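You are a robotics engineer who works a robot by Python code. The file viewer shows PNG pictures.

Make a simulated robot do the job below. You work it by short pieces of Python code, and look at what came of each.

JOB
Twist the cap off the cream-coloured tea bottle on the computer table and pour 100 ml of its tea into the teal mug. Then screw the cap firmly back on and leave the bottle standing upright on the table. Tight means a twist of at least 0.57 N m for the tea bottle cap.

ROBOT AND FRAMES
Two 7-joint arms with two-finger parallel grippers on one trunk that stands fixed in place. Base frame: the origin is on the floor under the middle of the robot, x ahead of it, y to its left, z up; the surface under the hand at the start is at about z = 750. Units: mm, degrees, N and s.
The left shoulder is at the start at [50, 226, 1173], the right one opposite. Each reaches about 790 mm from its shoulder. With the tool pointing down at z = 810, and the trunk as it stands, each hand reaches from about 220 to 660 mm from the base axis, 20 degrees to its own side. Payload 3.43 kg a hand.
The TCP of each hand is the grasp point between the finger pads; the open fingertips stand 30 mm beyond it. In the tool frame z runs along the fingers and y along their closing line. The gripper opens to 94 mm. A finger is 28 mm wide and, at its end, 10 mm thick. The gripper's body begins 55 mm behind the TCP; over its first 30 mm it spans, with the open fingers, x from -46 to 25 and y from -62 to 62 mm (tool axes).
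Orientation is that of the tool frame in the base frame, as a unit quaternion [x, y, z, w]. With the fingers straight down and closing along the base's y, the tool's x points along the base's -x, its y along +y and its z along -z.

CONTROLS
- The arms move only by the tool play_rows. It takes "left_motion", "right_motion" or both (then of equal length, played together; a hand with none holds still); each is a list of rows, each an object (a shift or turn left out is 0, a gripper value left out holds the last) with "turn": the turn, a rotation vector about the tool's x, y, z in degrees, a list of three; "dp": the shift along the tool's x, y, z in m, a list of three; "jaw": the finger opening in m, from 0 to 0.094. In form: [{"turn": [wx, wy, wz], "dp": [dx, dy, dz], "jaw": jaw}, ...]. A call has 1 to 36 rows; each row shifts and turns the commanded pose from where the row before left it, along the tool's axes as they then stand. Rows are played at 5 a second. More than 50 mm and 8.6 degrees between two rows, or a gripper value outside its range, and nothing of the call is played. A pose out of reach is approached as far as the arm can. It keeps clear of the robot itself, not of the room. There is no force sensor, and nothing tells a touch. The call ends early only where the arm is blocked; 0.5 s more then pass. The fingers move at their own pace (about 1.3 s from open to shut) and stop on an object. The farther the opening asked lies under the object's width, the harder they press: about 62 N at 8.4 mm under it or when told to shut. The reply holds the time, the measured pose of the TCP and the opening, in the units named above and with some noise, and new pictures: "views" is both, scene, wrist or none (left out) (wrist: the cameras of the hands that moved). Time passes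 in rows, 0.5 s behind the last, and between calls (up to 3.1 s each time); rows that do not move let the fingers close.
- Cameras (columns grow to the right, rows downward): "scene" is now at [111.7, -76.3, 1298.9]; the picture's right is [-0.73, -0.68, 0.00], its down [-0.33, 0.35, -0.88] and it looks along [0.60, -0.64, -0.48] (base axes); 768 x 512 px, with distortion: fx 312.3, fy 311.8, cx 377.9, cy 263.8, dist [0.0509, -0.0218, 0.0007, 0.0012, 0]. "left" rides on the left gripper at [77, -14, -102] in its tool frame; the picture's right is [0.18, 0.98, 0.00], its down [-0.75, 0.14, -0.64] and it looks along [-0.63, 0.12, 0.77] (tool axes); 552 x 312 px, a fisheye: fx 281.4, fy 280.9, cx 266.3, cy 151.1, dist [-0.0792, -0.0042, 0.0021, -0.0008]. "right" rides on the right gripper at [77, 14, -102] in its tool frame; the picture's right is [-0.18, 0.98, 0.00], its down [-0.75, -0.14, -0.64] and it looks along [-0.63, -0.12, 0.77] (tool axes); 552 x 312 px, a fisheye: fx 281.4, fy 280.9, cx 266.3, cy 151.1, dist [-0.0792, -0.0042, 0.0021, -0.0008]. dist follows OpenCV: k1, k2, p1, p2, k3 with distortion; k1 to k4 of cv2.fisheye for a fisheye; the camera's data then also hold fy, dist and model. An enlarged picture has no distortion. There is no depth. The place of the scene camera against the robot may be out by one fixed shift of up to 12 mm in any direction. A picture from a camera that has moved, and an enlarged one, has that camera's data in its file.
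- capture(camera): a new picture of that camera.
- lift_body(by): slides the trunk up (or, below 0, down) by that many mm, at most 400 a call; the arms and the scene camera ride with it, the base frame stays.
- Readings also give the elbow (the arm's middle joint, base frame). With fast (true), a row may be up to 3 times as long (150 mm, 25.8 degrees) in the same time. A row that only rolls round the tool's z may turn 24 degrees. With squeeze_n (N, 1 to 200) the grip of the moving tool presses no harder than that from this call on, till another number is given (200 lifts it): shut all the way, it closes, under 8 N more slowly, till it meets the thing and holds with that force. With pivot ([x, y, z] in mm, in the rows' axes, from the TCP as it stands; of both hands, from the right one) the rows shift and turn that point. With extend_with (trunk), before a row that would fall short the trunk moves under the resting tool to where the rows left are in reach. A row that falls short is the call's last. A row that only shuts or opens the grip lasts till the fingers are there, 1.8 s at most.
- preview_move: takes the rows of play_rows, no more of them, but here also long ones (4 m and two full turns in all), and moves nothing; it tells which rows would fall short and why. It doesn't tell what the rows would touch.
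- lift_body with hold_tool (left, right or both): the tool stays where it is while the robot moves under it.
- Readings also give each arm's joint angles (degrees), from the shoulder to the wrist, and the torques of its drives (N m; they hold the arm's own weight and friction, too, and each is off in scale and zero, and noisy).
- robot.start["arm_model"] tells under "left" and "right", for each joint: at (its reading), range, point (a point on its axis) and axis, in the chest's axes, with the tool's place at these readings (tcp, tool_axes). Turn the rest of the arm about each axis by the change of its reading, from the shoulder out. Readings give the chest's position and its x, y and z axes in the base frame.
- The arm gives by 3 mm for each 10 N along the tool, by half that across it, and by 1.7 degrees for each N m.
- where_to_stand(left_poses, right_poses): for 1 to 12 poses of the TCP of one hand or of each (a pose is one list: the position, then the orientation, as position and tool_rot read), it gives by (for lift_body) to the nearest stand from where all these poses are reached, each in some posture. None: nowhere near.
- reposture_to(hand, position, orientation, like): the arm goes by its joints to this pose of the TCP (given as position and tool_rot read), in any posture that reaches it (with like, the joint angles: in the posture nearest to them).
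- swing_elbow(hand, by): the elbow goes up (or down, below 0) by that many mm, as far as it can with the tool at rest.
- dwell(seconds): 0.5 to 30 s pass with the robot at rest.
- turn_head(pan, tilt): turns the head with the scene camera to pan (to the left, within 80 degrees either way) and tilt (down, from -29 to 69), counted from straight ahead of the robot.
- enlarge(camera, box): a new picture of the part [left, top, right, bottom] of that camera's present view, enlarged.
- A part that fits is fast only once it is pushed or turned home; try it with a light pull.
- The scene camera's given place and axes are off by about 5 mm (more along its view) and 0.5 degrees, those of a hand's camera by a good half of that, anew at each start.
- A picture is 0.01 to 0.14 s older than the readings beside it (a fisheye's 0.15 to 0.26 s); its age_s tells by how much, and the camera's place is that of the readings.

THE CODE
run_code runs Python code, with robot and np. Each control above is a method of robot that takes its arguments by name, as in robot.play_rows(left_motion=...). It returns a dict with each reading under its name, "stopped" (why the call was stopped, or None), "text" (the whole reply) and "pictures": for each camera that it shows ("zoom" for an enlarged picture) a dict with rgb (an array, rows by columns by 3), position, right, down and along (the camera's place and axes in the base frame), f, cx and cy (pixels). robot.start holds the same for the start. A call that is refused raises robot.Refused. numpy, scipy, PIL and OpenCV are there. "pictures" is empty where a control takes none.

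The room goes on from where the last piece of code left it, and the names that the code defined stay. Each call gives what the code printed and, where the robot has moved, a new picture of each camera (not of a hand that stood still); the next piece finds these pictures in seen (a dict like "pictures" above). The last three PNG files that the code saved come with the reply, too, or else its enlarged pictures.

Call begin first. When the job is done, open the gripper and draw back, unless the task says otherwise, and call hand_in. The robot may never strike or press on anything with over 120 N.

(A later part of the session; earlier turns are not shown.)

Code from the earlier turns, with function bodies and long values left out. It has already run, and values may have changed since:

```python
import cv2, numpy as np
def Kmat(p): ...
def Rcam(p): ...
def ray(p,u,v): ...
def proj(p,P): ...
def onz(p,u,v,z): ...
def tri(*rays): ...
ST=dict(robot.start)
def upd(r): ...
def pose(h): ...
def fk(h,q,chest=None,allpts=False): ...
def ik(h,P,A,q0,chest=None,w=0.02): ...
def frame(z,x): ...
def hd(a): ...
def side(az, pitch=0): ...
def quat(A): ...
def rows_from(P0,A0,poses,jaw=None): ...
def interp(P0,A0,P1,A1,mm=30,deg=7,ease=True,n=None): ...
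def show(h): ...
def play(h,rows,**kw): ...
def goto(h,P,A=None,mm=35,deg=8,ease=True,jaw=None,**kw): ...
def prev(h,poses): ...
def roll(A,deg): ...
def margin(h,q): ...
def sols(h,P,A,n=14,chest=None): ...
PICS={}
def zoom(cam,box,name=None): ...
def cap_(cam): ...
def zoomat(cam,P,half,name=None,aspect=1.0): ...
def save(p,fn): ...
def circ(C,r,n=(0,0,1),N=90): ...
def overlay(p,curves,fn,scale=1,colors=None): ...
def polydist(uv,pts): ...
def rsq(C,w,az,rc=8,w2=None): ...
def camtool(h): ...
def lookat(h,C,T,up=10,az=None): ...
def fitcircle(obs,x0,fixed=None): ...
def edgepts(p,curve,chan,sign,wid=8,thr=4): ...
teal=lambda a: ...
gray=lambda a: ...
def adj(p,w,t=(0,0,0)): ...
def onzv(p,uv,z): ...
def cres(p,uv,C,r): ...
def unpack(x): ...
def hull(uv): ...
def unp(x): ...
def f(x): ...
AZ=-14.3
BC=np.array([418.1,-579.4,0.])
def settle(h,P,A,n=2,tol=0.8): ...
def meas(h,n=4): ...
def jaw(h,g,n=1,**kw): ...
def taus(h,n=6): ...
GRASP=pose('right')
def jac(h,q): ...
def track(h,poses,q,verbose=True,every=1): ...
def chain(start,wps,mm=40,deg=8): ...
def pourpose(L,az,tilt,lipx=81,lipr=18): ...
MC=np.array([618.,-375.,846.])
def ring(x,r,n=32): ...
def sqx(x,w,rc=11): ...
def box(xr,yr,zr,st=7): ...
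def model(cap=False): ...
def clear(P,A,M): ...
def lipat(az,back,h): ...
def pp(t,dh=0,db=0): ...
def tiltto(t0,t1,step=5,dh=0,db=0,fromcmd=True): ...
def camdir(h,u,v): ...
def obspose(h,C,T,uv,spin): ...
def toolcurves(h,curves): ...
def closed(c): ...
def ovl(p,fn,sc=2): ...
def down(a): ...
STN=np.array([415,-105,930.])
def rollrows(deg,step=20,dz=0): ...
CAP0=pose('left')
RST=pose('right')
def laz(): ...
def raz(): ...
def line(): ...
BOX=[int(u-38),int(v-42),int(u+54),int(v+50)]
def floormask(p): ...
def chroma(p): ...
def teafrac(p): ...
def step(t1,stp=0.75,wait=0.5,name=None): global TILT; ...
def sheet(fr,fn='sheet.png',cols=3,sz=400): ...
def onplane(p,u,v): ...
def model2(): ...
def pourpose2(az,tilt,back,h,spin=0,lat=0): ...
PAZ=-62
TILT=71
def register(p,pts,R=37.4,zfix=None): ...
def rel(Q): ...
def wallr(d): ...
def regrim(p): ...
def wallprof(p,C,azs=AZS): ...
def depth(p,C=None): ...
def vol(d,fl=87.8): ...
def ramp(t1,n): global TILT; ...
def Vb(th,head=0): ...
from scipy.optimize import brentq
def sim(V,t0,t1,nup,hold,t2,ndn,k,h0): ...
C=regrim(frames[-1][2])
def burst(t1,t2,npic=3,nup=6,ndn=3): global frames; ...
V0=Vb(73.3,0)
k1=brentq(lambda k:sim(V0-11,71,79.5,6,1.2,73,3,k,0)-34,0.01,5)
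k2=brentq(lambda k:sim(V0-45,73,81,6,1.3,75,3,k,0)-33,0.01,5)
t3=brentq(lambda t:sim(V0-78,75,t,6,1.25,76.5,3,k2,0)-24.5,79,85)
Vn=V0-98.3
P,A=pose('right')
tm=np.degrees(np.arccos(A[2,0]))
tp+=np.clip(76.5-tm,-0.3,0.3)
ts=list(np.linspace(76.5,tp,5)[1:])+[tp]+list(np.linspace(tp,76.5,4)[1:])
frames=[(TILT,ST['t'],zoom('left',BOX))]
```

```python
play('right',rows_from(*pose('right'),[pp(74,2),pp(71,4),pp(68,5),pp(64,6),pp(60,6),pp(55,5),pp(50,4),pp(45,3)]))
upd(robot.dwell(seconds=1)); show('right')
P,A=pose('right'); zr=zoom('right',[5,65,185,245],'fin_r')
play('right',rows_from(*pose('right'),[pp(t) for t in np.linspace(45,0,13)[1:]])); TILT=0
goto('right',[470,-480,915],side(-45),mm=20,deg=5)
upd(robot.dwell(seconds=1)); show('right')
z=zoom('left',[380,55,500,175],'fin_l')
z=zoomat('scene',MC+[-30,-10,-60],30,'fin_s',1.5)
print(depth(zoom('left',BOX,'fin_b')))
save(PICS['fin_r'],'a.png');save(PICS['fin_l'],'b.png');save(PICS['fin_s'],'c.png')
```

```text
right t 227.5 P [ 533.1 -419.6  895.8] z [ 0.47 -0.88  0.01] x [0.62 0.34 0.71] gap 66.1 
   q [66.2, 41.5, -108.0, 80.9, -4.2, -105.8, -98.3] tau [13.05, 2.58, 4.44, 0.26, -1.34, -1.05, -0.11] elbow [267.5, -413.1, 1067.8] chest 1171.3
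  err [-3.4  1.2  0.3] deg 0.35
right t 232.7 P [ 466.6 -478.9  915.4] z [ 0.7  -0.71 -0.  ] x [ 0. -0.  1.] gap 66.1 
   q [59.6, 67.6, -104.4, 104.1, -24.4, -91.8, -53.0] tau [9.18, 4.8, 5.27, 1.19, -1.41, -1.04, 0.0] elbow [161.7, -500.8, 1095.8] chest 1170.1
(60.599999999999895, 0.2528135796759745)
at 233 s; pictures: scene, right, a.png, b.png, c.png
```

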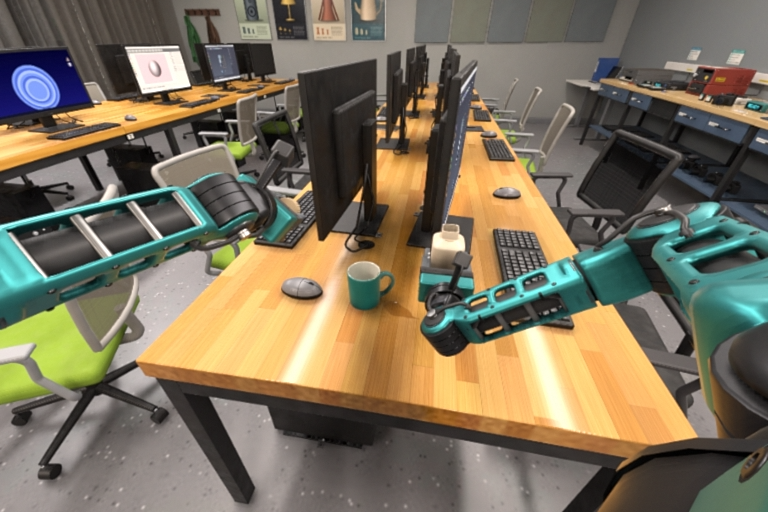

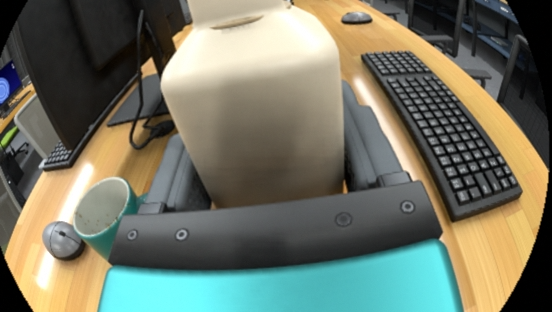

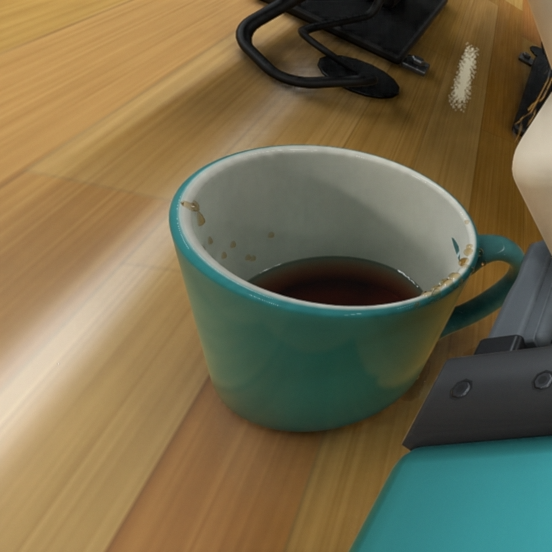

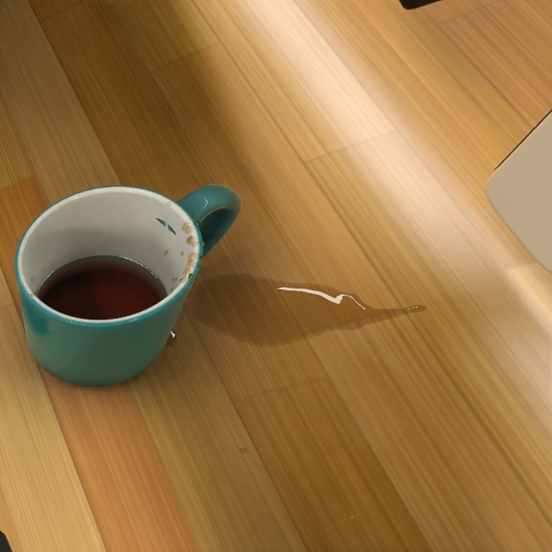

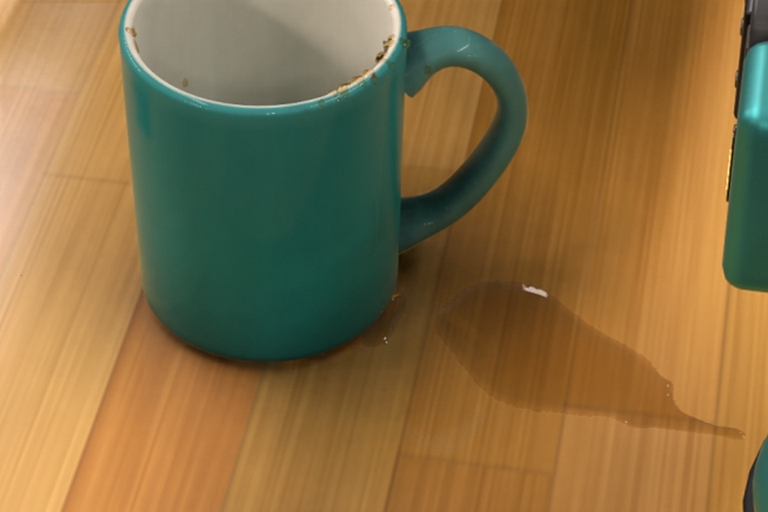

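```python
pr_,c2,e2=register(PICS['fin_r'],[(181,200),(290,147),(400,172),(472,245),(335,309),(240,283),(215,163),(410,301)]); print(c2,e2)
for uv in[(270,268),(335,256),(395,268)]:
    o,d=ray(pr_,*uv); ts_=np.arange(80,260,0.05); W=o+ts_[:,None]*d; dd=MC[2]-W[:,2]; rr=np.hypot(*(W[:,:2]-MC[:2]).T)-(35.2-1.8*dd/87.5)
    j=np.where((rr[:-1]<0)&(rr[1:]>=0))[0][-1]; print('depth by right camera',round(dd[j],1),round(vol(dd[j]),1))
Q=onzv(PICS['fin_s'],[(437,322),(470,287),(530,283),(590,325),(660,372),(680,410),(745,437),(620,420),(500,405),(455,365)],750)
print('puddle area mm2',abs(np.sum(Q[:,0]*np.roll(Q[:,1],1)-Q[:,1]*np.roll(Q[:,0],1)))/2)
goto('left',[415,-105,1110],down(290)); show('left')
play('left',rollrows(-150,20)); show('left')
goto('right',[460,-340,920],side(-20),mm=22,deg=5)
goto('right',RST[0],RST[1],mm=22,deg=5); settle('right',RST[0],RST[1]); show('right')
upd(robot.turn_head(pan=-5,tilt=42))
goto('left',[414.3,-105.3,1065],down(80),mm=12); upd(robot.dwell(seconds=0.5)); line()
z=zoomat('scene',STN+[0,0,90],45,'s7',1.5); z=zoom('right',[140,0,380,130],'rn4'); z=zoom('left',[170,10,380,180],'lf4')
```

```text
[ 616.31 -381.08  843.42   37.4 ] 2.1428368286329285
depth by right camera 60.0 99.0
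depth by right camera 59.6 100.7
depth by right camera 57.9 106.6
puddle area mm2 2577.2635790255445
  err [1.3 2.3 0.5] deg 0.26
left t 235.7 P [ 416.3 -102.7 1110.5] z [ 0. -0. -1.] x [ 0.34 -0.94  0.  ] gap 41.7 
   q [104.4, -5.3, -84.9, 72.2, -77.5, 97.7, 9.0] tau [15.55, 1.05, 4.83, -1.88, 0.04, 0.12, -0.03] elbow [340.1, 179.5, 1258.1] chest 1178.8
left t 237.7 P [ 416.6 -104.  1108.1] z [ 0.01 -0.   -1.  ] x [0.17 0.98 0.  ] gap 41.7 
   q [112.4, -5.4, -95.5, 72.2, -66.7, 89.8, 156.4] tau [14.88, 2.98, 4.04, -2.62, 0.08, 0.0, 0.01] elbow [331.1, 175.4, 1292.0] chest 1178.8
  err [1.2 0.3 0.5] deg 0.38
  err [0.9 0.  0.3] deg 0.36
right t 245.2 P [ 414.3 -102.8  930.6] z [ 0.91  0.4  -0.01] x [0.01 0.   1.  ] gap 66.1 
   q [60.8, 48.3, -116.8, 123.8, -57.0, -69.6, -63.6] tau [9.24, 1.56, 5.01, 3.99, -1.43, -0.7, 0.02] elbow [235.2, -444.7, 1067.0] chest 1181.3
  err [-2.6 -1.7  1.1] deg 0.21
az 79.9 L [ 411.5 -107.  1066.3] R [ 414.3 -102.8  930.7] raz 23.8 q7 158.6 tl [15.58 -0.01  0.1   0.01] tr [ 8.94  4.14 -1.47 -0.77  0.  ] gaps 41.7 66.1
at 249 s; pictures: scene, right, left, 415_zoom.png, 416_zoom.png, 417_zoom.png
```

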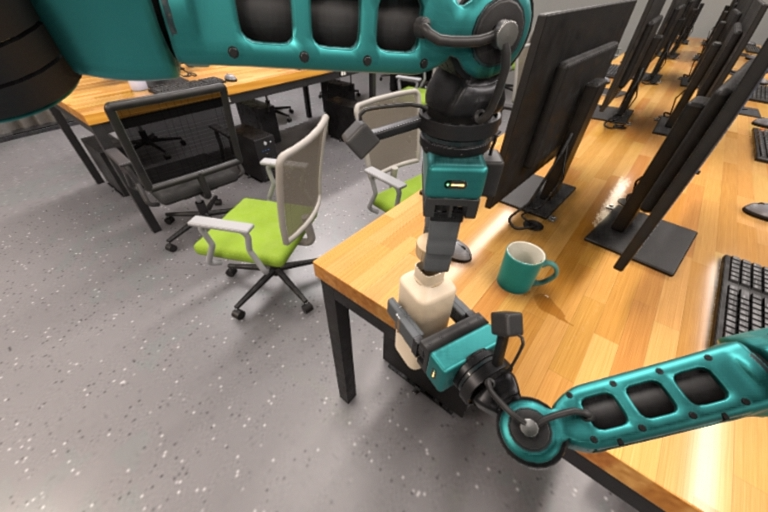

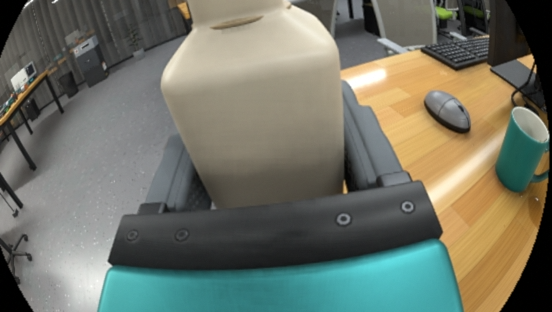

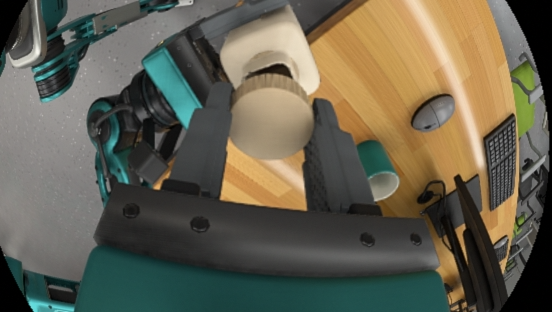

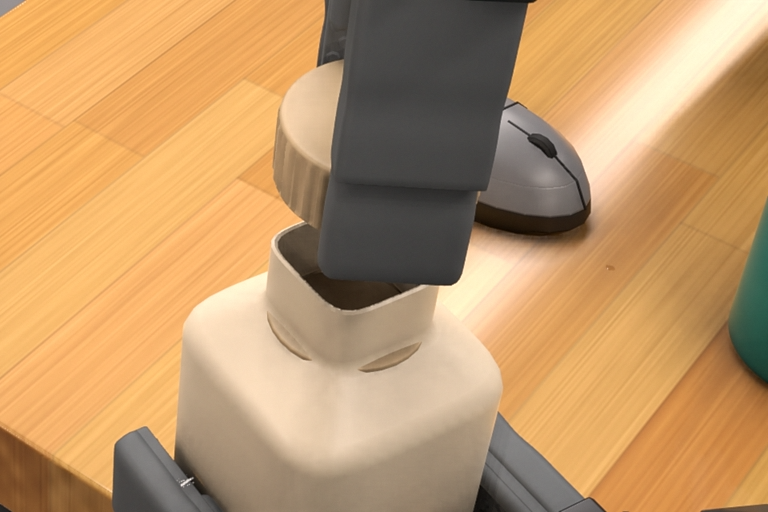

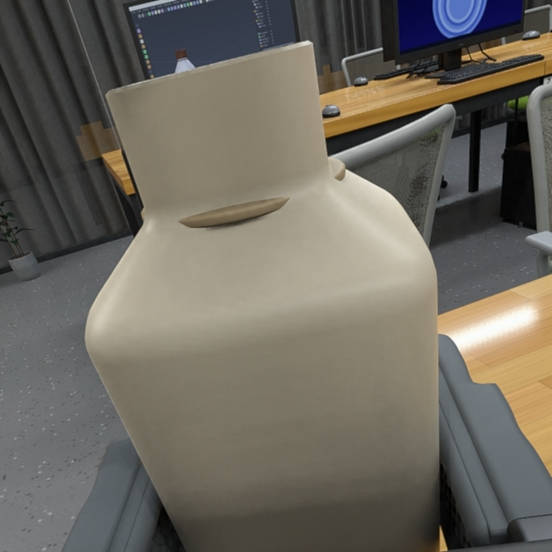

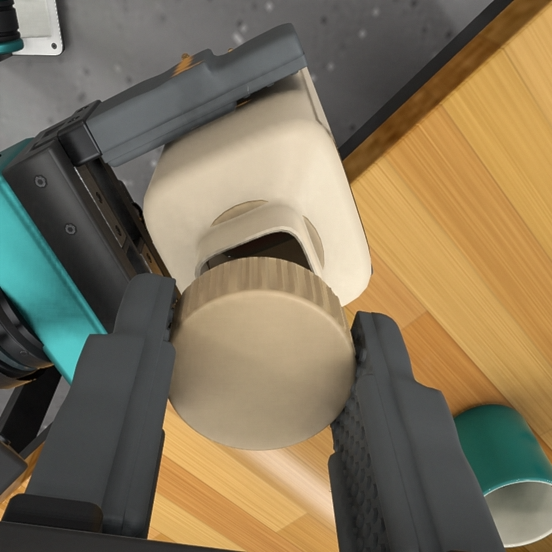

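```python
relp=RST[1].T@(CAP0[0]-RST[0]); print(relp)
def target(dz):
    P,A=pose('right'); return P+A@(relp+[dz,0,0])
def relz():
    P,A=pose('right'); return (A.T@(pose('left')[0]-P)-relp).round(1)
def ldown(az):
    return frame(-pose('right')[1][:,0]*0.5+np.array([0,0,-0.5]),hd(az))
goto('left',target(24),ldown(80),mm=6); upd(robot.dwell(seconds=0.5)); print(relz())
settle('left',target(20),ldown(80),3,0.7); upd(robot.dwell(seconds=0.5)); print(relz()); line()
z=zoom('right',[140,0,380,130],'rn5')
base=taus('right',3)[0]; print(base)
for i in range(9):
    e=relz(); P,A=pose('left'); Ar=pose('right')[1]
    d=Ar@np.array([-1.7,-0.5*e[1],-0.5*e[2]])
    play('left',[{'dp':[float(v) for v in A.T@d/1000]}]); print(relz(),end=' '); line()
    if ST['right_joint torques'][4]<base[4]-0.45 or relz()[0]<4: break
z=zoom('right',[140,0,380,130],'rn6'); z=zoomat('scene',STN+[0,0,80],45,'s8',1.5)
```

```text
[96.7   1.09 -1.32]
  err [ 0.54  0.36 -1.5 ] deg 0.39
[22.7 -0.   0.5]
[19.3 -0.6  0.4]
az 79.7 L [ 413.8 -103.6 1046.7] R [ 414.3 -102.8  930.7] raz 23.8 q7 158.5 tl [15.35  0.    0.08 -0.04] tr [ 8.92  4.08 -1.47 -0.78  0.  ] gaps 41.7 66.1
[ 8.89  1.71  4.93  4.14 -1.48 -0.78  0.01]
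[17.3  0.5  0.1] az 79.7 L [ 414.1 -104.8 1044.7] R [ 414.3 -102.9  930.7] raz 23.7 q7 158.5 tl [14.75 -0.05  0.12 -0.03] tr [ 8.9   4.13 -1.47 -0.77  0.  ] gaps 41.7 66.1
[15.6  0.2  0.4] az 79.7 L [ 414.3 -104.3 1043. ] R [ 414.3 -102.8  930.7] raz 23.7 q7 158.7 tl [14.76 -0.03  0.18 -0.08] tr [ 8.92  4.21 -1.46 -0.78  0.  ] gaps 41.7 66.1
[14.3 -1.1 -0.1] az 79.7 L [ 413.4 -103.3 1041.7] R [ 414.4 -102.8  930.7] raz 23.7 q7 158.7 tl [15.03 -0.05  0.06 -0.07] tr [ 8.91  4.15 -1.47 -0.78  0.01] gaps 41.7 66.1
[12.7 -0.7  0.1] az 79.7 L [ 413.7 -103.6 1040.1] R [ 414.3 -102.8  930.7] raz 23.8 q7 158.7 tl [15.07 -0.05  0.07 -0.04] tr [ 8.92  4.16 -1.48 -0.78  0.01] gaps 41.7 66.1
[10.2  0.9 -0.4] az 79.7 L [ 413.8 -105.4 1037.6] R [ 414.3 -102.9  930.7] raz 23.7 q7 158.7 tl [15.41 -0.02  0.06 -0.06] tr [ 8.89  4.13 -1.49 -0.76  0.01] gaps 41.7 66.1
[10.1  1.5  0.5] az 79.7 L [ 414.9 -105.4 1037.5] R [ 414.3 -102.8  930.7] raz 23.7 q7 158.6 tl [14.89 -0.08  0.01 -0.02] tr [ 8.88  4.14 -1.49 -0.79  0.01] gaps 41.7 66.1
[ 8.2 -0.6 -0.1] az 79.7 L [ 413.5 -103.8 1035.6] R [ 414.3 -102.8  930.7] raz 23.8 q7 158.8 tl [14.64 -0.01  0.05 -0.02] tr [ 8.86  4.09 -1.48 -0.78  0.  ] gaps 41.7 66.1
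[ 6.2 -0.6  1.2] az 79.7 L [ 414.7 -103.3 1033.6] R [ 414.3 -102.9  930.7] raz 23.8 q7 158.8 tl [15.09 -0.06  0.01 -0.04] tr [ 8.94  4.1  -1.49 -0.77  0.02] gaps 41.7 66.1
[4.2 0.9 0.8] az 79.7 L [ 414.8 -104.5 1031.6] R [ 414.2 -102.7  930.7] raz 23.9 q7 159.0 tl [14.97  0.01  0.12  0.02] tr [ 8.73  3.92 -1.49 -0.92  0.03] gaps 41.7 66.1
at 259 s; pictures: scene, right, left, 425_zoom.png, 438_zoom.png, 440_zoom.png
```

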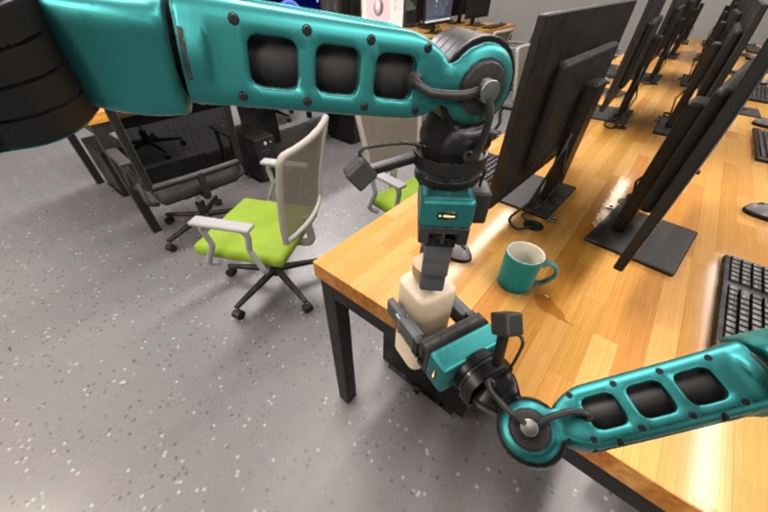

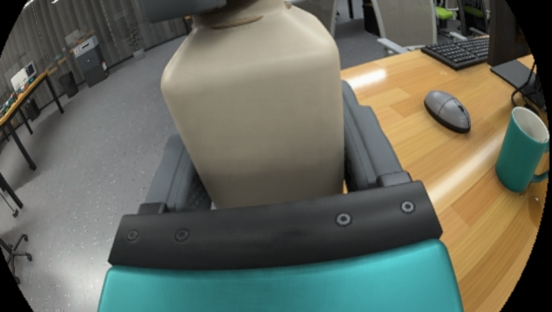

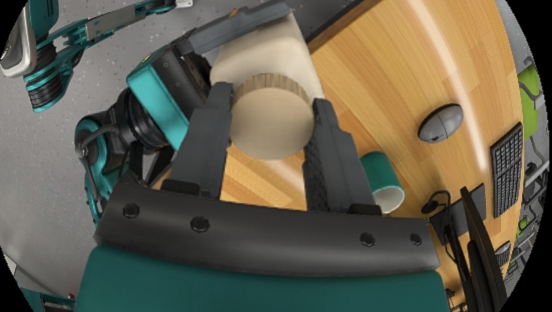

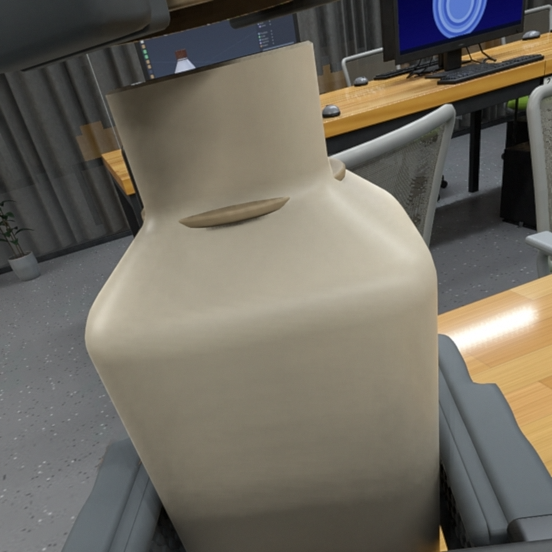

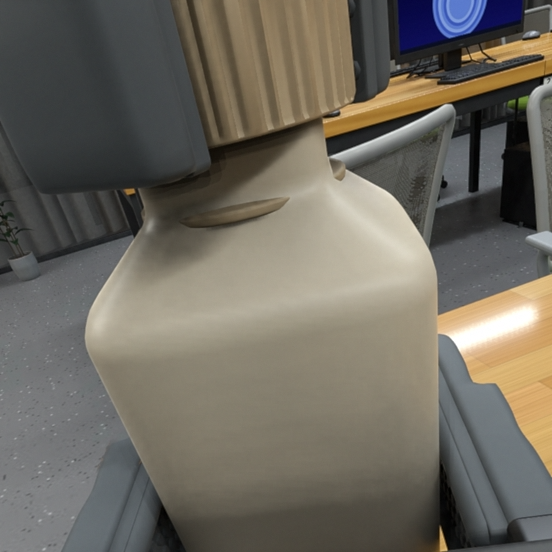

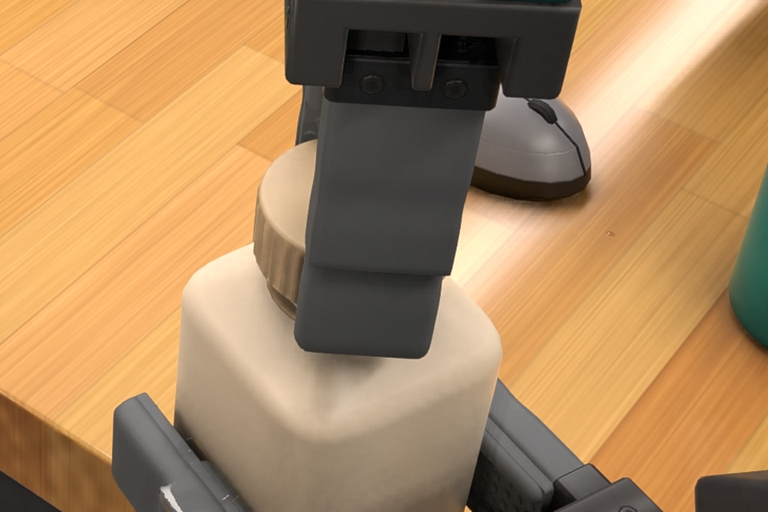

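```python
for i in range(2):
    play('left',[{'dp':[0,0,0.001]}]); print(relz(),end=' '); line()
    if ST['right_joint torques'][4]<base[4]-0.45: break
TURN=0
for i in range(8):
    t5=ST['right_joint torques'][4]
    dz=0.35 if t5>base[4]-0.9 else 0.0
    play('left',rollrows(30,10,dz)); TURN+=30; print(TURN,relz(),end=' '); line()
    if abs(ST['left_joint torques'][6])>0.3: break
z=zoom('right',[140,0,380,130],'rn7')
```

```text
[ 2.6  0.9 -0.7] az 79.7 L [ 413.8 -104.8 1029.8] R [ 414.1 -102.6  930.5] raz 23.8 q7 159.0 tl [15.1   0.25  0.15 -0.06] tr [ 9.05  3.87 -1.7  -0.94  0.11] gaps 41.7 66.1
[ 2.6  0.8 -0.8] az 79.7 L [ 413.9 -105.  1029.4] R [ 414.3 -102.9  930.1] raz 23.7 q7 158.9 tl [14.43  0.11  0.29 -0.02] tr [ 9.36  4.2  -1.74 -0.99  0.09] gaps 41.7 66.1
30 [2.  0.1 0.1] az 49.8 L [ 414.4 -105.1 1028.8] R [ 414.2 -103.1  930.1] raz 23.7 q7 129.5 tl [14.33  0.23  0.23 -0.08] tr [ 9.95  4.5  -1.78 -0.85  0.  ] gaps 41.7 66.1
60 [ 2.3 -0.9 -1.4] az 19.7 L [ 412.5 -105.  1029.6] R [ 414.2 -103.2  930.6] raz 23.6 q7 100.1 tl [15.5  -0.11 -0.37 -0.03] tr [ 8.74  5.09 -1.99 -0.51 -0.34] gaps 41.7 66.1
90 [ 1.5 -1.6 -1.8] az 349.9 L [ 412.4 -103.6 1028.6] R [ 414.5 -102.2  930.4] raz 23.7 q7 70.4 tl [14.69 -0.11 -0.3  -0.05] tr [ 9.22  4.73 -2.24 -0.56 -0.37] gaps 41.7 66.1
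120 [ 1.6 -1.2  1.1] az 319.8 L [ 415.3 -103.6 1028.7] R [ 415.  -102.4  930.4] raz 23.7 q7 40.5 tl [14.87 -0.35 -0.71 -0.05] tr [ 9.14  5.22 -2.41 -0.33 -0.39] gaps 41.7 66.1
150 [ 1.8 -2.9  2.5] az 289.9 L [ 415.5 -103.1 1028.9] R [ 414.7 -104.   930.4] raz 23.8 q7 10.9 tl [14.3  -0.28 -0.54 -0.1 ] tr [ 9.27  5.26 -2.08 -0.19 -0.4 ] gaps 41.7 66.1
180 [ 1.8 -2.7  2.3] az 260.2 L [ 415.  -103.3 1028.6] R [ 414.5 -104.1  930.1] raz 23.8 q7 -19.0 tl [14.36 -0.02 -0.69 -0.1 ] tr [ 9.21  5.23 -2.37 -0.31 -0.33] gaps 41.7 66.1
210 [ 2.  -1.9  3. ] az 230.1 L [ 414.8 -103.3 1028.5] R [ 413.7 -104.1  929.8] raz 23.7 q7 -48.8 tl [14.66  0.28 -0.86 -0.09] tr [ 9.9   5.18 -1.92 -0.15 -0.29] gaps 41.7 66.1
240 [ 1.6 -0.9  3.3] az 200.0 L [ 415.  -103.5 1028.6] R [ 413.6 -103.6  930.3] raz 23.9 q7 -78.8 tl [14.77  0.31 -0.45 -0.1 ] tr [ 9.27  4.47 -1.69 -0.4  -0.2 ] gaps 41.7 66.1
at 268 s; pictures: scene, right, left, 452_zoom.png
```

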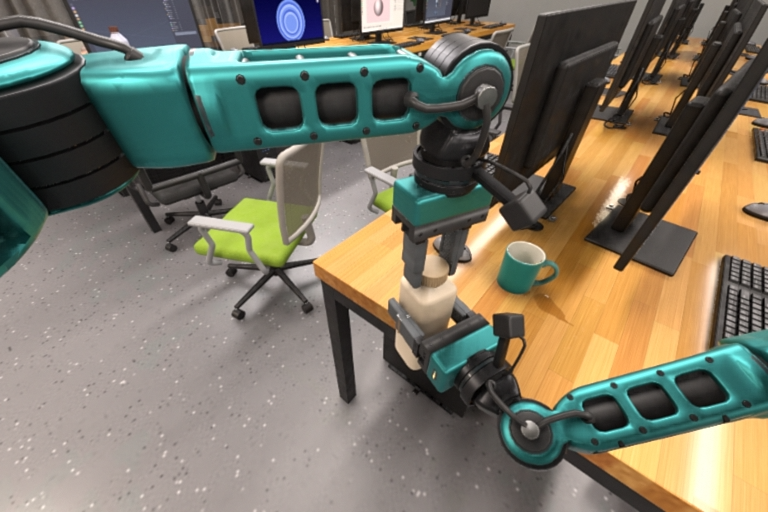

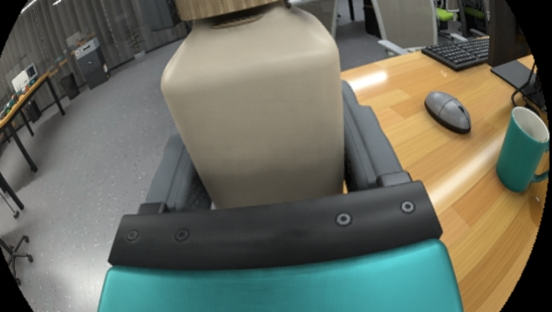

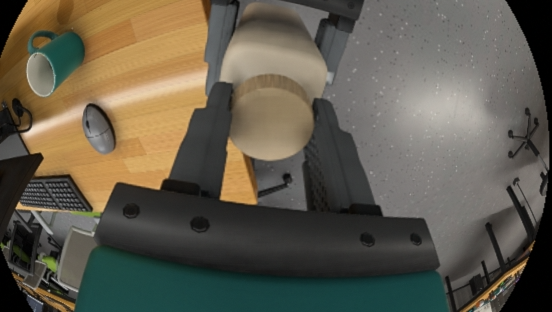

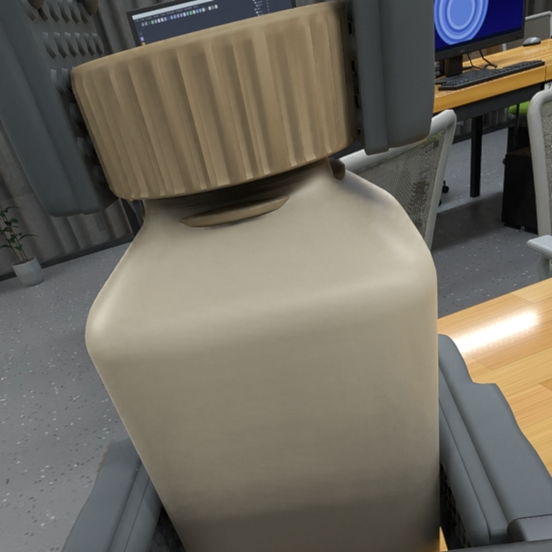

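```python
for i in range(40):
    tq=-ST['left_joint torques'][6]
    if tq>0.97 or ST['left_joint angles'][6]<-166: break
    d=6 if tq<0.25 else (3 if tq<0.7 else 2)
    play('left',[{'turn':[0,0,d],'dp':[0,0,d/360*0.003]}]); TURN+=d; print(TURN,relz(),end=' '); line()
z=zoom('right',[140,0,380,130],'rn8')
```

```text
246 [ 1.6 -0.9  3.3] az 194.4 L [ 414.7 -103.4 1028.6] R [ 413.3 -103.6  930.3] raz 23.7 q7 -84.5 tl [14.23  0.52 -0.45 -0.17] tr [ 9.42  4.51 -1.73 -0.28 -0.09] gaps 41.7 66.1
252 [ 0.3 -0.9  2.9] az 188.9 L [ 415.  -103.9 1026.7] R [ 413.7 -104.   929.7] raz 23.2 q7 -90.0 tl [14.87  0.24 -0.36 -0.42] tr [ 9.37  4.71 -2.23 -0.27 -0.17] gaps 41.7 66.1
255 [ 0.2 -1.1  2.9] az 185.6 L [ 415.3 -104.1 1026.9] R [ 413.8 -104.   930. ] raz 22.7 q7 -93.3 tl [14.85  0.43 -0.24 -0.55] tr [ 9.66  4.62 -1.9  -0.03 -0.2 ] gaps 41.7 66.1
258 [ 0.2 -1.2  3. ] az 183.0 L [ 415.4 -103.9 1026.7] R [ 413.8 -104.   929.8] raz 22.8 q7 -96.2 tl [14.49  0.57 -0.23 -0.68] tr [ 9.84  5.01 -1.93  0.12 -0.1 ] gaps 41.7 66.1
261 [ 0.2 -0.9  2.8] az 180.6 L [ 415.2 -104.2 1026.5] R [ 413.9 -104.1  929.6] raz 22.6 q7 -98.4 tl [14.34  0.38 -0.26 -0.77] tr [ 9.56  4.9  -2.18  0.14 -0.13] gaps 41.7 66.1
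263 [ 0.1 -0.7  2.9] az 178.6 L [ 415.1 -103.8 1026.8] R [ 413.9 -103.7  930. ] raz 22.5 q7 -100.3 tl [14.57  0.34 -0.07 -0.86] tr [ 9.09  5.01 -1.95 -0.01 -0.14] gaps 41.7 66.1
265 [ 0.1 -0.7  2.8] az 176.6 L [ 414.8 -103.7 1026.5] R [ 413.7 -103.7  929.7] raz 22.4 q7 -102.2 tl [13.8   0.35 -0.05 -0.89] tr [ 9.45  4.75 -2.04 -0.08 -0.1 ] gaps 41.7 66.1
267 [ 0.1 -0.8  2.6] az 174.7 L [ 414.7 -103.7 1026.8] R [ 413.6 -103.7  930. ] raz 22.1 q7 -104.1 tl [15.17  0.53  0.02 -0.9 ] tr [ 9.29  4.26 -2.1  -0.08 -0.02] gaps 41.7 66.1
269 [ 0.1 -0.7  2.8] az 173.0 L [ 415.1 -103.6 1026.3] R [ 413.6 -103.8  929.5] raz 22.2 q7 -105.9 tl [14.27  0.67  0.27 -1.08] tr [ 9.6   4.76 -2.14 -0.17 -0.06] gaps 41.7 66.1
at 272 s; pictures: scene, left, 463_zoom.png
```

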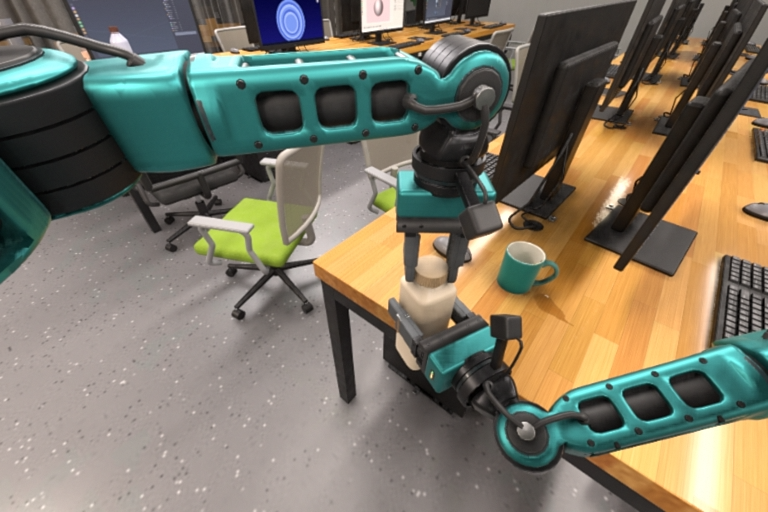

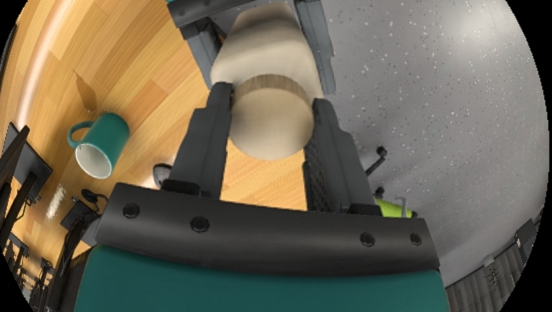

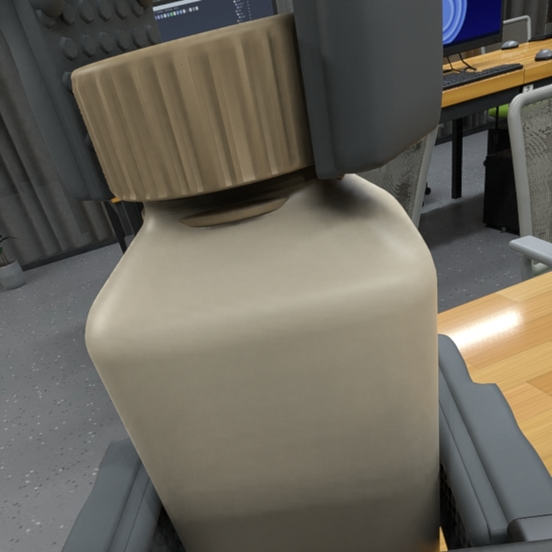

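```python
print(taus('left',3)[0]); line()
jaw('left',0.075,2); line()
play('left',[{'dp':[0,0,-0.008]}]*3+[{'dp':[0,0,-0.02]}]*3); line()
upd(robot.dwell(seconds=0.5))
z=zoom('right',[140,0,380,130],'rn9'); z=zoomat('scene',STN+[0,0,80],45,'s9',1.5)
```

```text
[14.48 -1.04  4.77  0.93  0.58  0.11 -1.  ]
az 172.8 L [ 414.9 -103.5 1026.6] R [ 413.6 -103.7  929.8] raz 22.0 q7 -106.0 tl [14.83  0.56  0.13 -1.01] tr [ 9.87  4.56 -2.    0.07  0.04] gaps 41.7 66.1
az 170.7 L [ 413.4 -104.4 1026.3] R [ 415.5 -102.2  931.3] raz 23.9 q7 -107.8 tl [15.23  0.02  0.05 -0.04] tr [ 8.42  4.14 -1.44 -0.88 -0.01] gaps 75.0 66.1
az 170.7 L [ 413.7 -103.7 1111.6] R [ 415.3 -102.1  931.3] raz 24.0 q7 -110.1 tl [15.42  0.03  0.12 -0.04] tr [ 8.96  4.31 -1.42 -0.77 -0.03] gaps 75.0 66.1
at 277 s; pictures: scene, right, left, 471_zoom.png, 473_zoom.png
```

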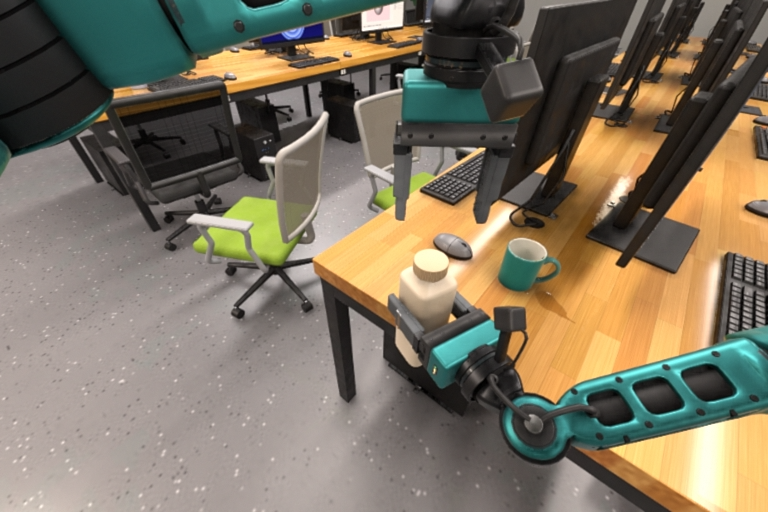

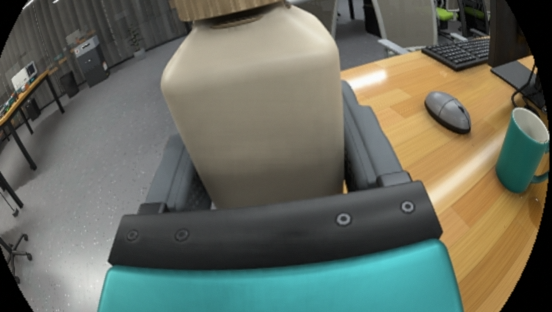

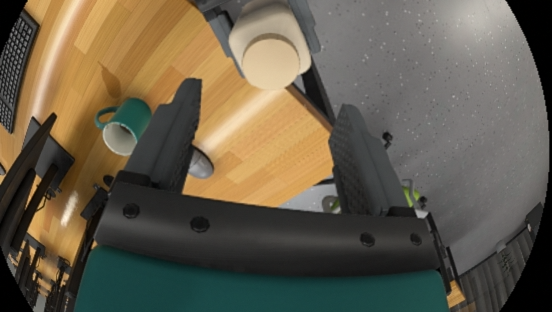

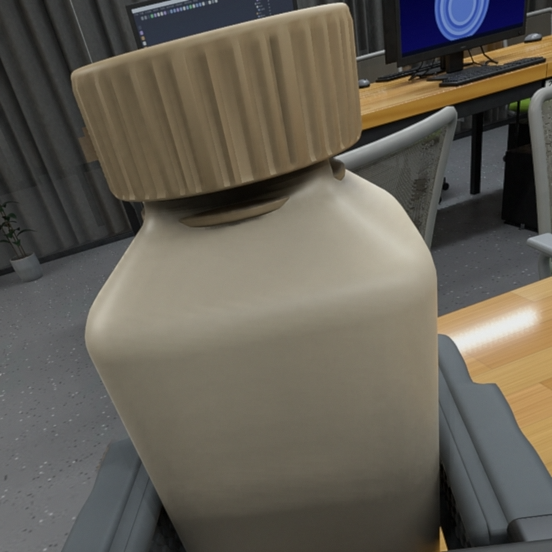

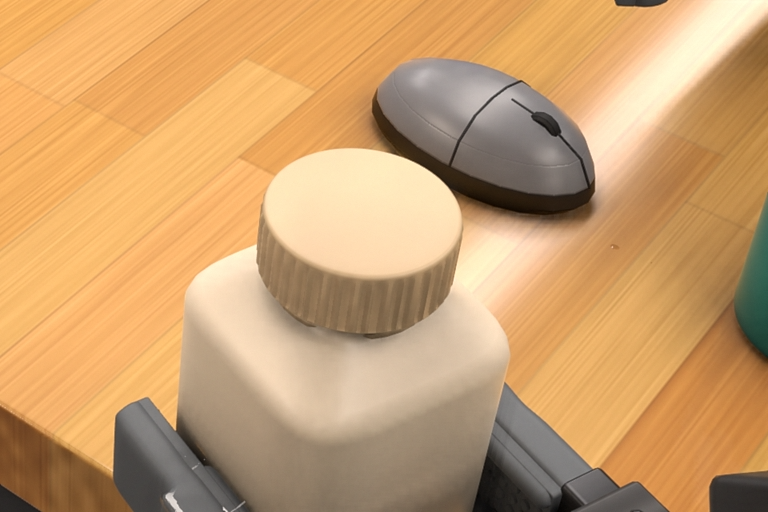

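```python
goto('right',[430,-330,925],side(-5),mm=30,deg=6)
goto('left',[350,-20,1140],down(180),jaw=0.094)
upd(robot.turn_head(pan=-46.8,tilt=28.6))
G=GRASP[0]+[0.5,1.5,0]
goto('right',G+[0,0,45],side(AZ),mm=30,deg=6); show('right')
goto('right',G+[0,0,8],side(AZ),mm=8); settle('right',G+[0,0,6],side(AZ)); upd(robot.dwell(seconds=0.5)); show('right')
b=np.array(ST['right_joint torques'])
for i in range(8):
    play('right',[{'dp':[-0.0015,0,0]}]); t=np.array(ST['right_joint torques']); print(ST['right_position'],t-b)
    if t[5]-b[5]>0.6: break
z=zoomat('scene',BC+[0,0,840],55,'pl0',1.5)
```

```text
err [-0.6 -2.7 -1.7] deg 0.31
  err [-0.3 -0.8  0.6] deg 0.34
  err [-1.2  1.9 -1.1] deg 0.08
right t 285.3 P [ 418.2 -576.4  902.2] z [ 0.97 -0.25 -0.  ] x [ 0. -0.  1.] gap 66.1 
   q [54.6, 87.4, -111.5, 91.3, -70.0, -59.1, -13.4] tau [5.25, 8.49, 5.02, -0.08, -0.24, -1.68, -0.05] elbow [72.8, -528.1, 1148.6] chest 1175.3
  err [-0.5  1.   1.9] deg 0.27
right t 288.2 P [ 418.8 -577.8  864.6] z [ 0.97 -0.25 -0.  ] x [0. 0. 1.] gap 66.1 
   q [54.8, 80.1, -118.3, 83.4, -68.4, -64.8, -9.5] tau [6.38, 8.43, 4.27, -0.65, -0.26, -1.68, 0.0] elbow [100.2, -520.7, 1123.8] chest 1173.7
[421.5, -578.8, 860.6] [-0.54 -0.7  -0.13 -0.04  0.09 -0.03 -0.02]
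[419.8, -578.5, 860.2] [-0.49 -0.78 -0.15 -0.29  0.07 -0.1   0.01]
[420.2, -580.9, 859.9] [-0.58 -0.82 -0.11 -0.37 -0.03 -0.03  0.05]
[420.4, -581.2, 859.4] [-1.63 -1.58 -0.86 -0.14  0.11  0.54 -0.02]
[420.5, -581.1, 859.4] [-1.98 -2.2  -1.67  0.85  0.03  1.48 -0.06]
at 291 s; pictures: scene, right, left, 488_zoom.png
```

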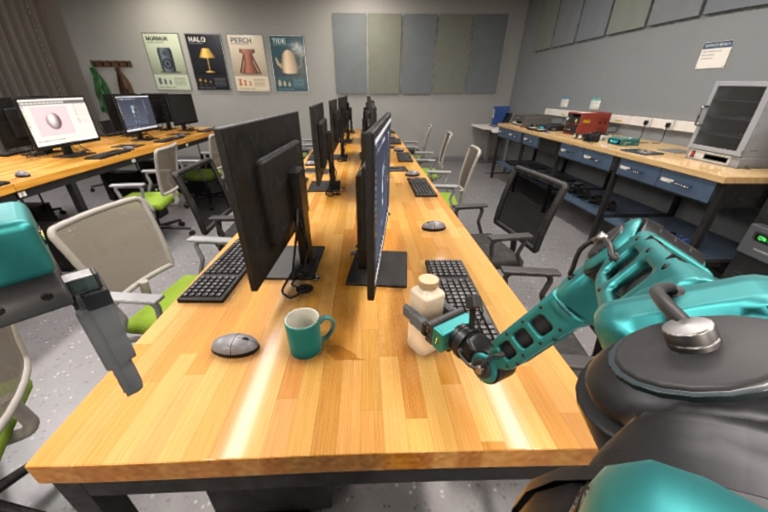

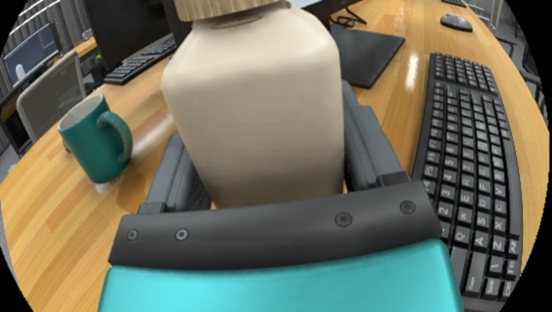

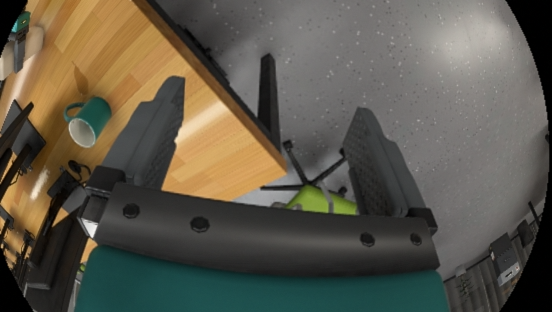

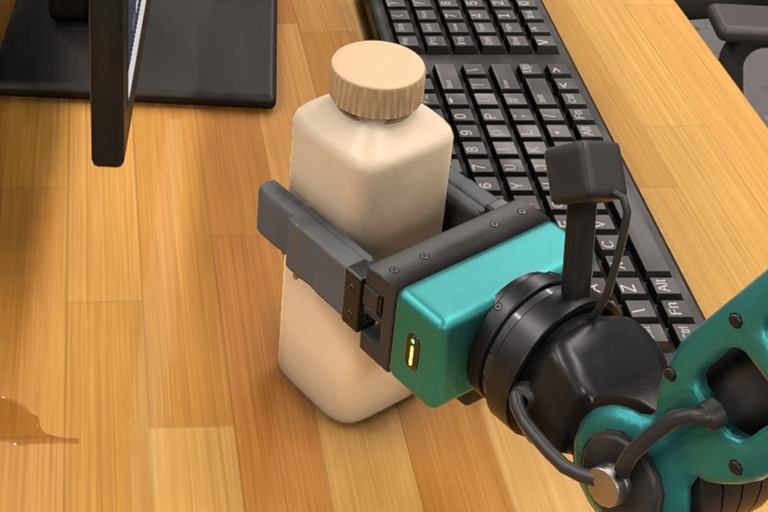

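```python
play('right',[{'dp':[0.001,0,0]}])
jaw('right',0.094,2); show('right')
play('right',[{'dp':[0,0,-0.008]},{'dp':[0,0,-0.015]}]+[{'dp':[0,0,-0.022]}]*4); show('right')
goto('right',[300,-520,1030],side(-8,15)); upd(robot.dwell(seconds=2)); show('right'); show('left')
z=zoom('scene',[200,230,520,400],'final')
z=zoomat('right',BC+[0,0,870],80,'final_r')
```

```text
right t 292.3 P [ 420.3 -580.2  859.1] z [ 0.97 -0.25  0.  ] x [0. 0. 1.] gap 93.9 
   q [53.9, 78.9, -118.3, 81.8, -68.1, -65.4, -8.5] tau [5.02, 7.24, 3.14, -0.52, -0.15, -1.06, 0.01] elbow [104.2, -521.0, 1121.9] chest 1174.4
right t 293.9 P [ 311.3 -551.5  856.1] z [ 0.97 -0.25 -0.  ] x [ 0. -0.  1.] gap 93.9 
   q [44.4, 87.1, -122.0, 96.2, -72.2, -80.3, -11.5] tau [2.49, 8.22, 1.98, -0.01, -0.24, -1.08, 0.05] elbow [62.8, -527.4, 1145.7] chest 1174.4
  err [0.  0.6 1.4] deg 0.3
right t 298.0 P [ 300.5 -519.5 1031.4] z [ 0.96 -0.13 -0.25] x [ 0.25 -0.03  0.97] gap 93.9 
   q [45.1, 129.6, -94.0, 129.0, -79.6, -33.8, -8.6] tau [-0.67, 7.56, 3.86, -0.01, -0.08, -1.03, 0.01] elbow [-78.8, -473.6, 1299.2] chest 1173.2
left t 298.0 P [ 350.   -21.  1139.7] z [-0.  0. -1.] x [-1.    0.01  0.  ] gap 93.9 
   q [108.8, 11.6, -80.5, 99.0, -69.4, 99.9, -89.4] tau [13.99, 1.04, 4.77, -2.14, 0.02, 0.04, -0.03] elbow [332.5, 268.4, 1272.2] chest 1173.2
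at 298 s; pictures: scene, right, 495_zoom.png, 497_zoom.png
```

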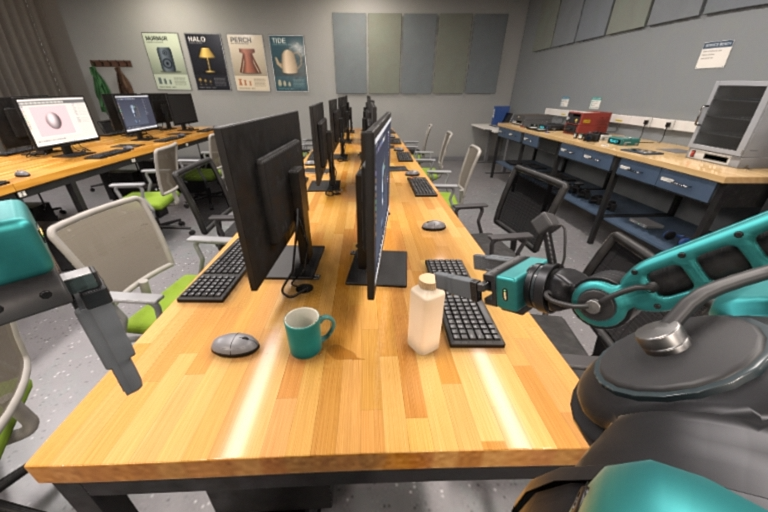

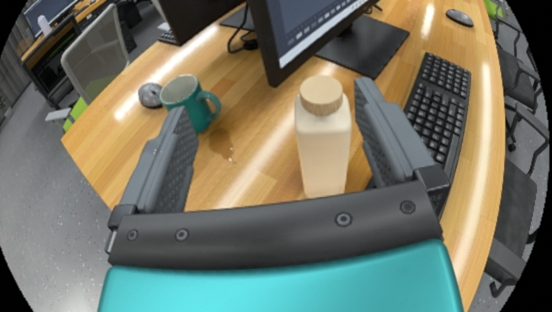

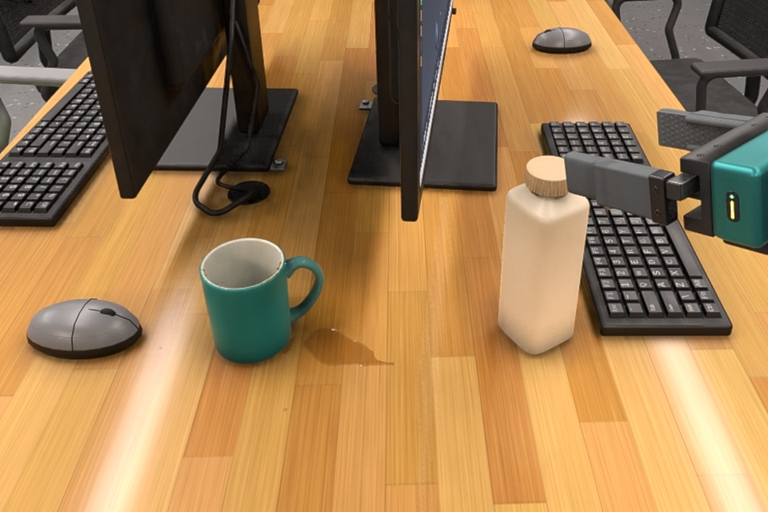

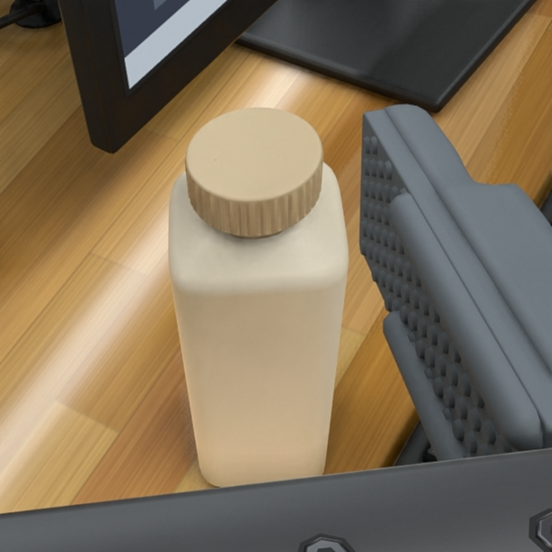

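```python
goto('right',[285,-495,1085],side(-10,25)); upd(robot.dwell(seconds=1)); show('right')
```

```text
err [-1.  -2.   0.4] deg 0.36
right t 300.0 P [ 284.1 -497.  1085.2] z [ 0.89 -0.16 -0.42] x [ 0.42 -0.08  0.91] gap 93.9 
   q [40.4, 145.6, -78.8, 138.6, -70.0, -16.9, -4.1] tau [-1.28, 6.32, 3.46, -1.34, -0.01, -0.97, 0.0] elbow [-100.1, -417.1, 1358.9] chest 1173.2
at 300 s; pictures: scene, right
```

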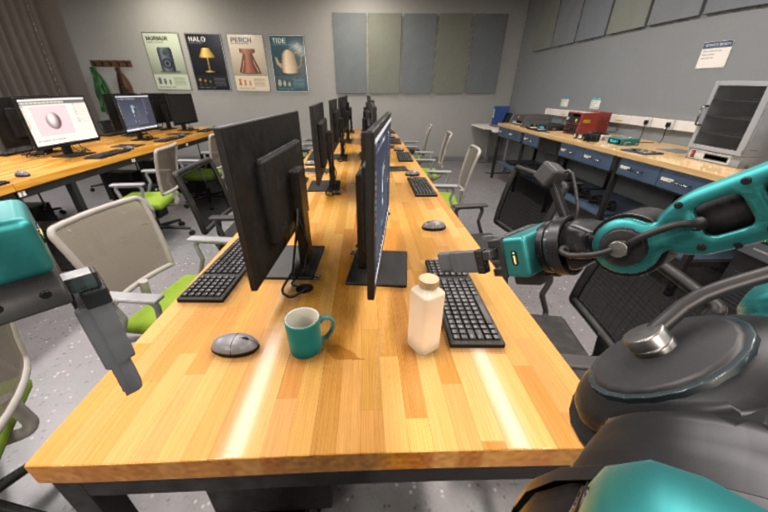

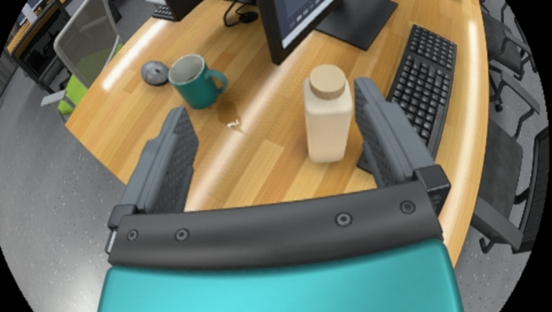

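Request:
hand_in()

```text
Handed in.
```

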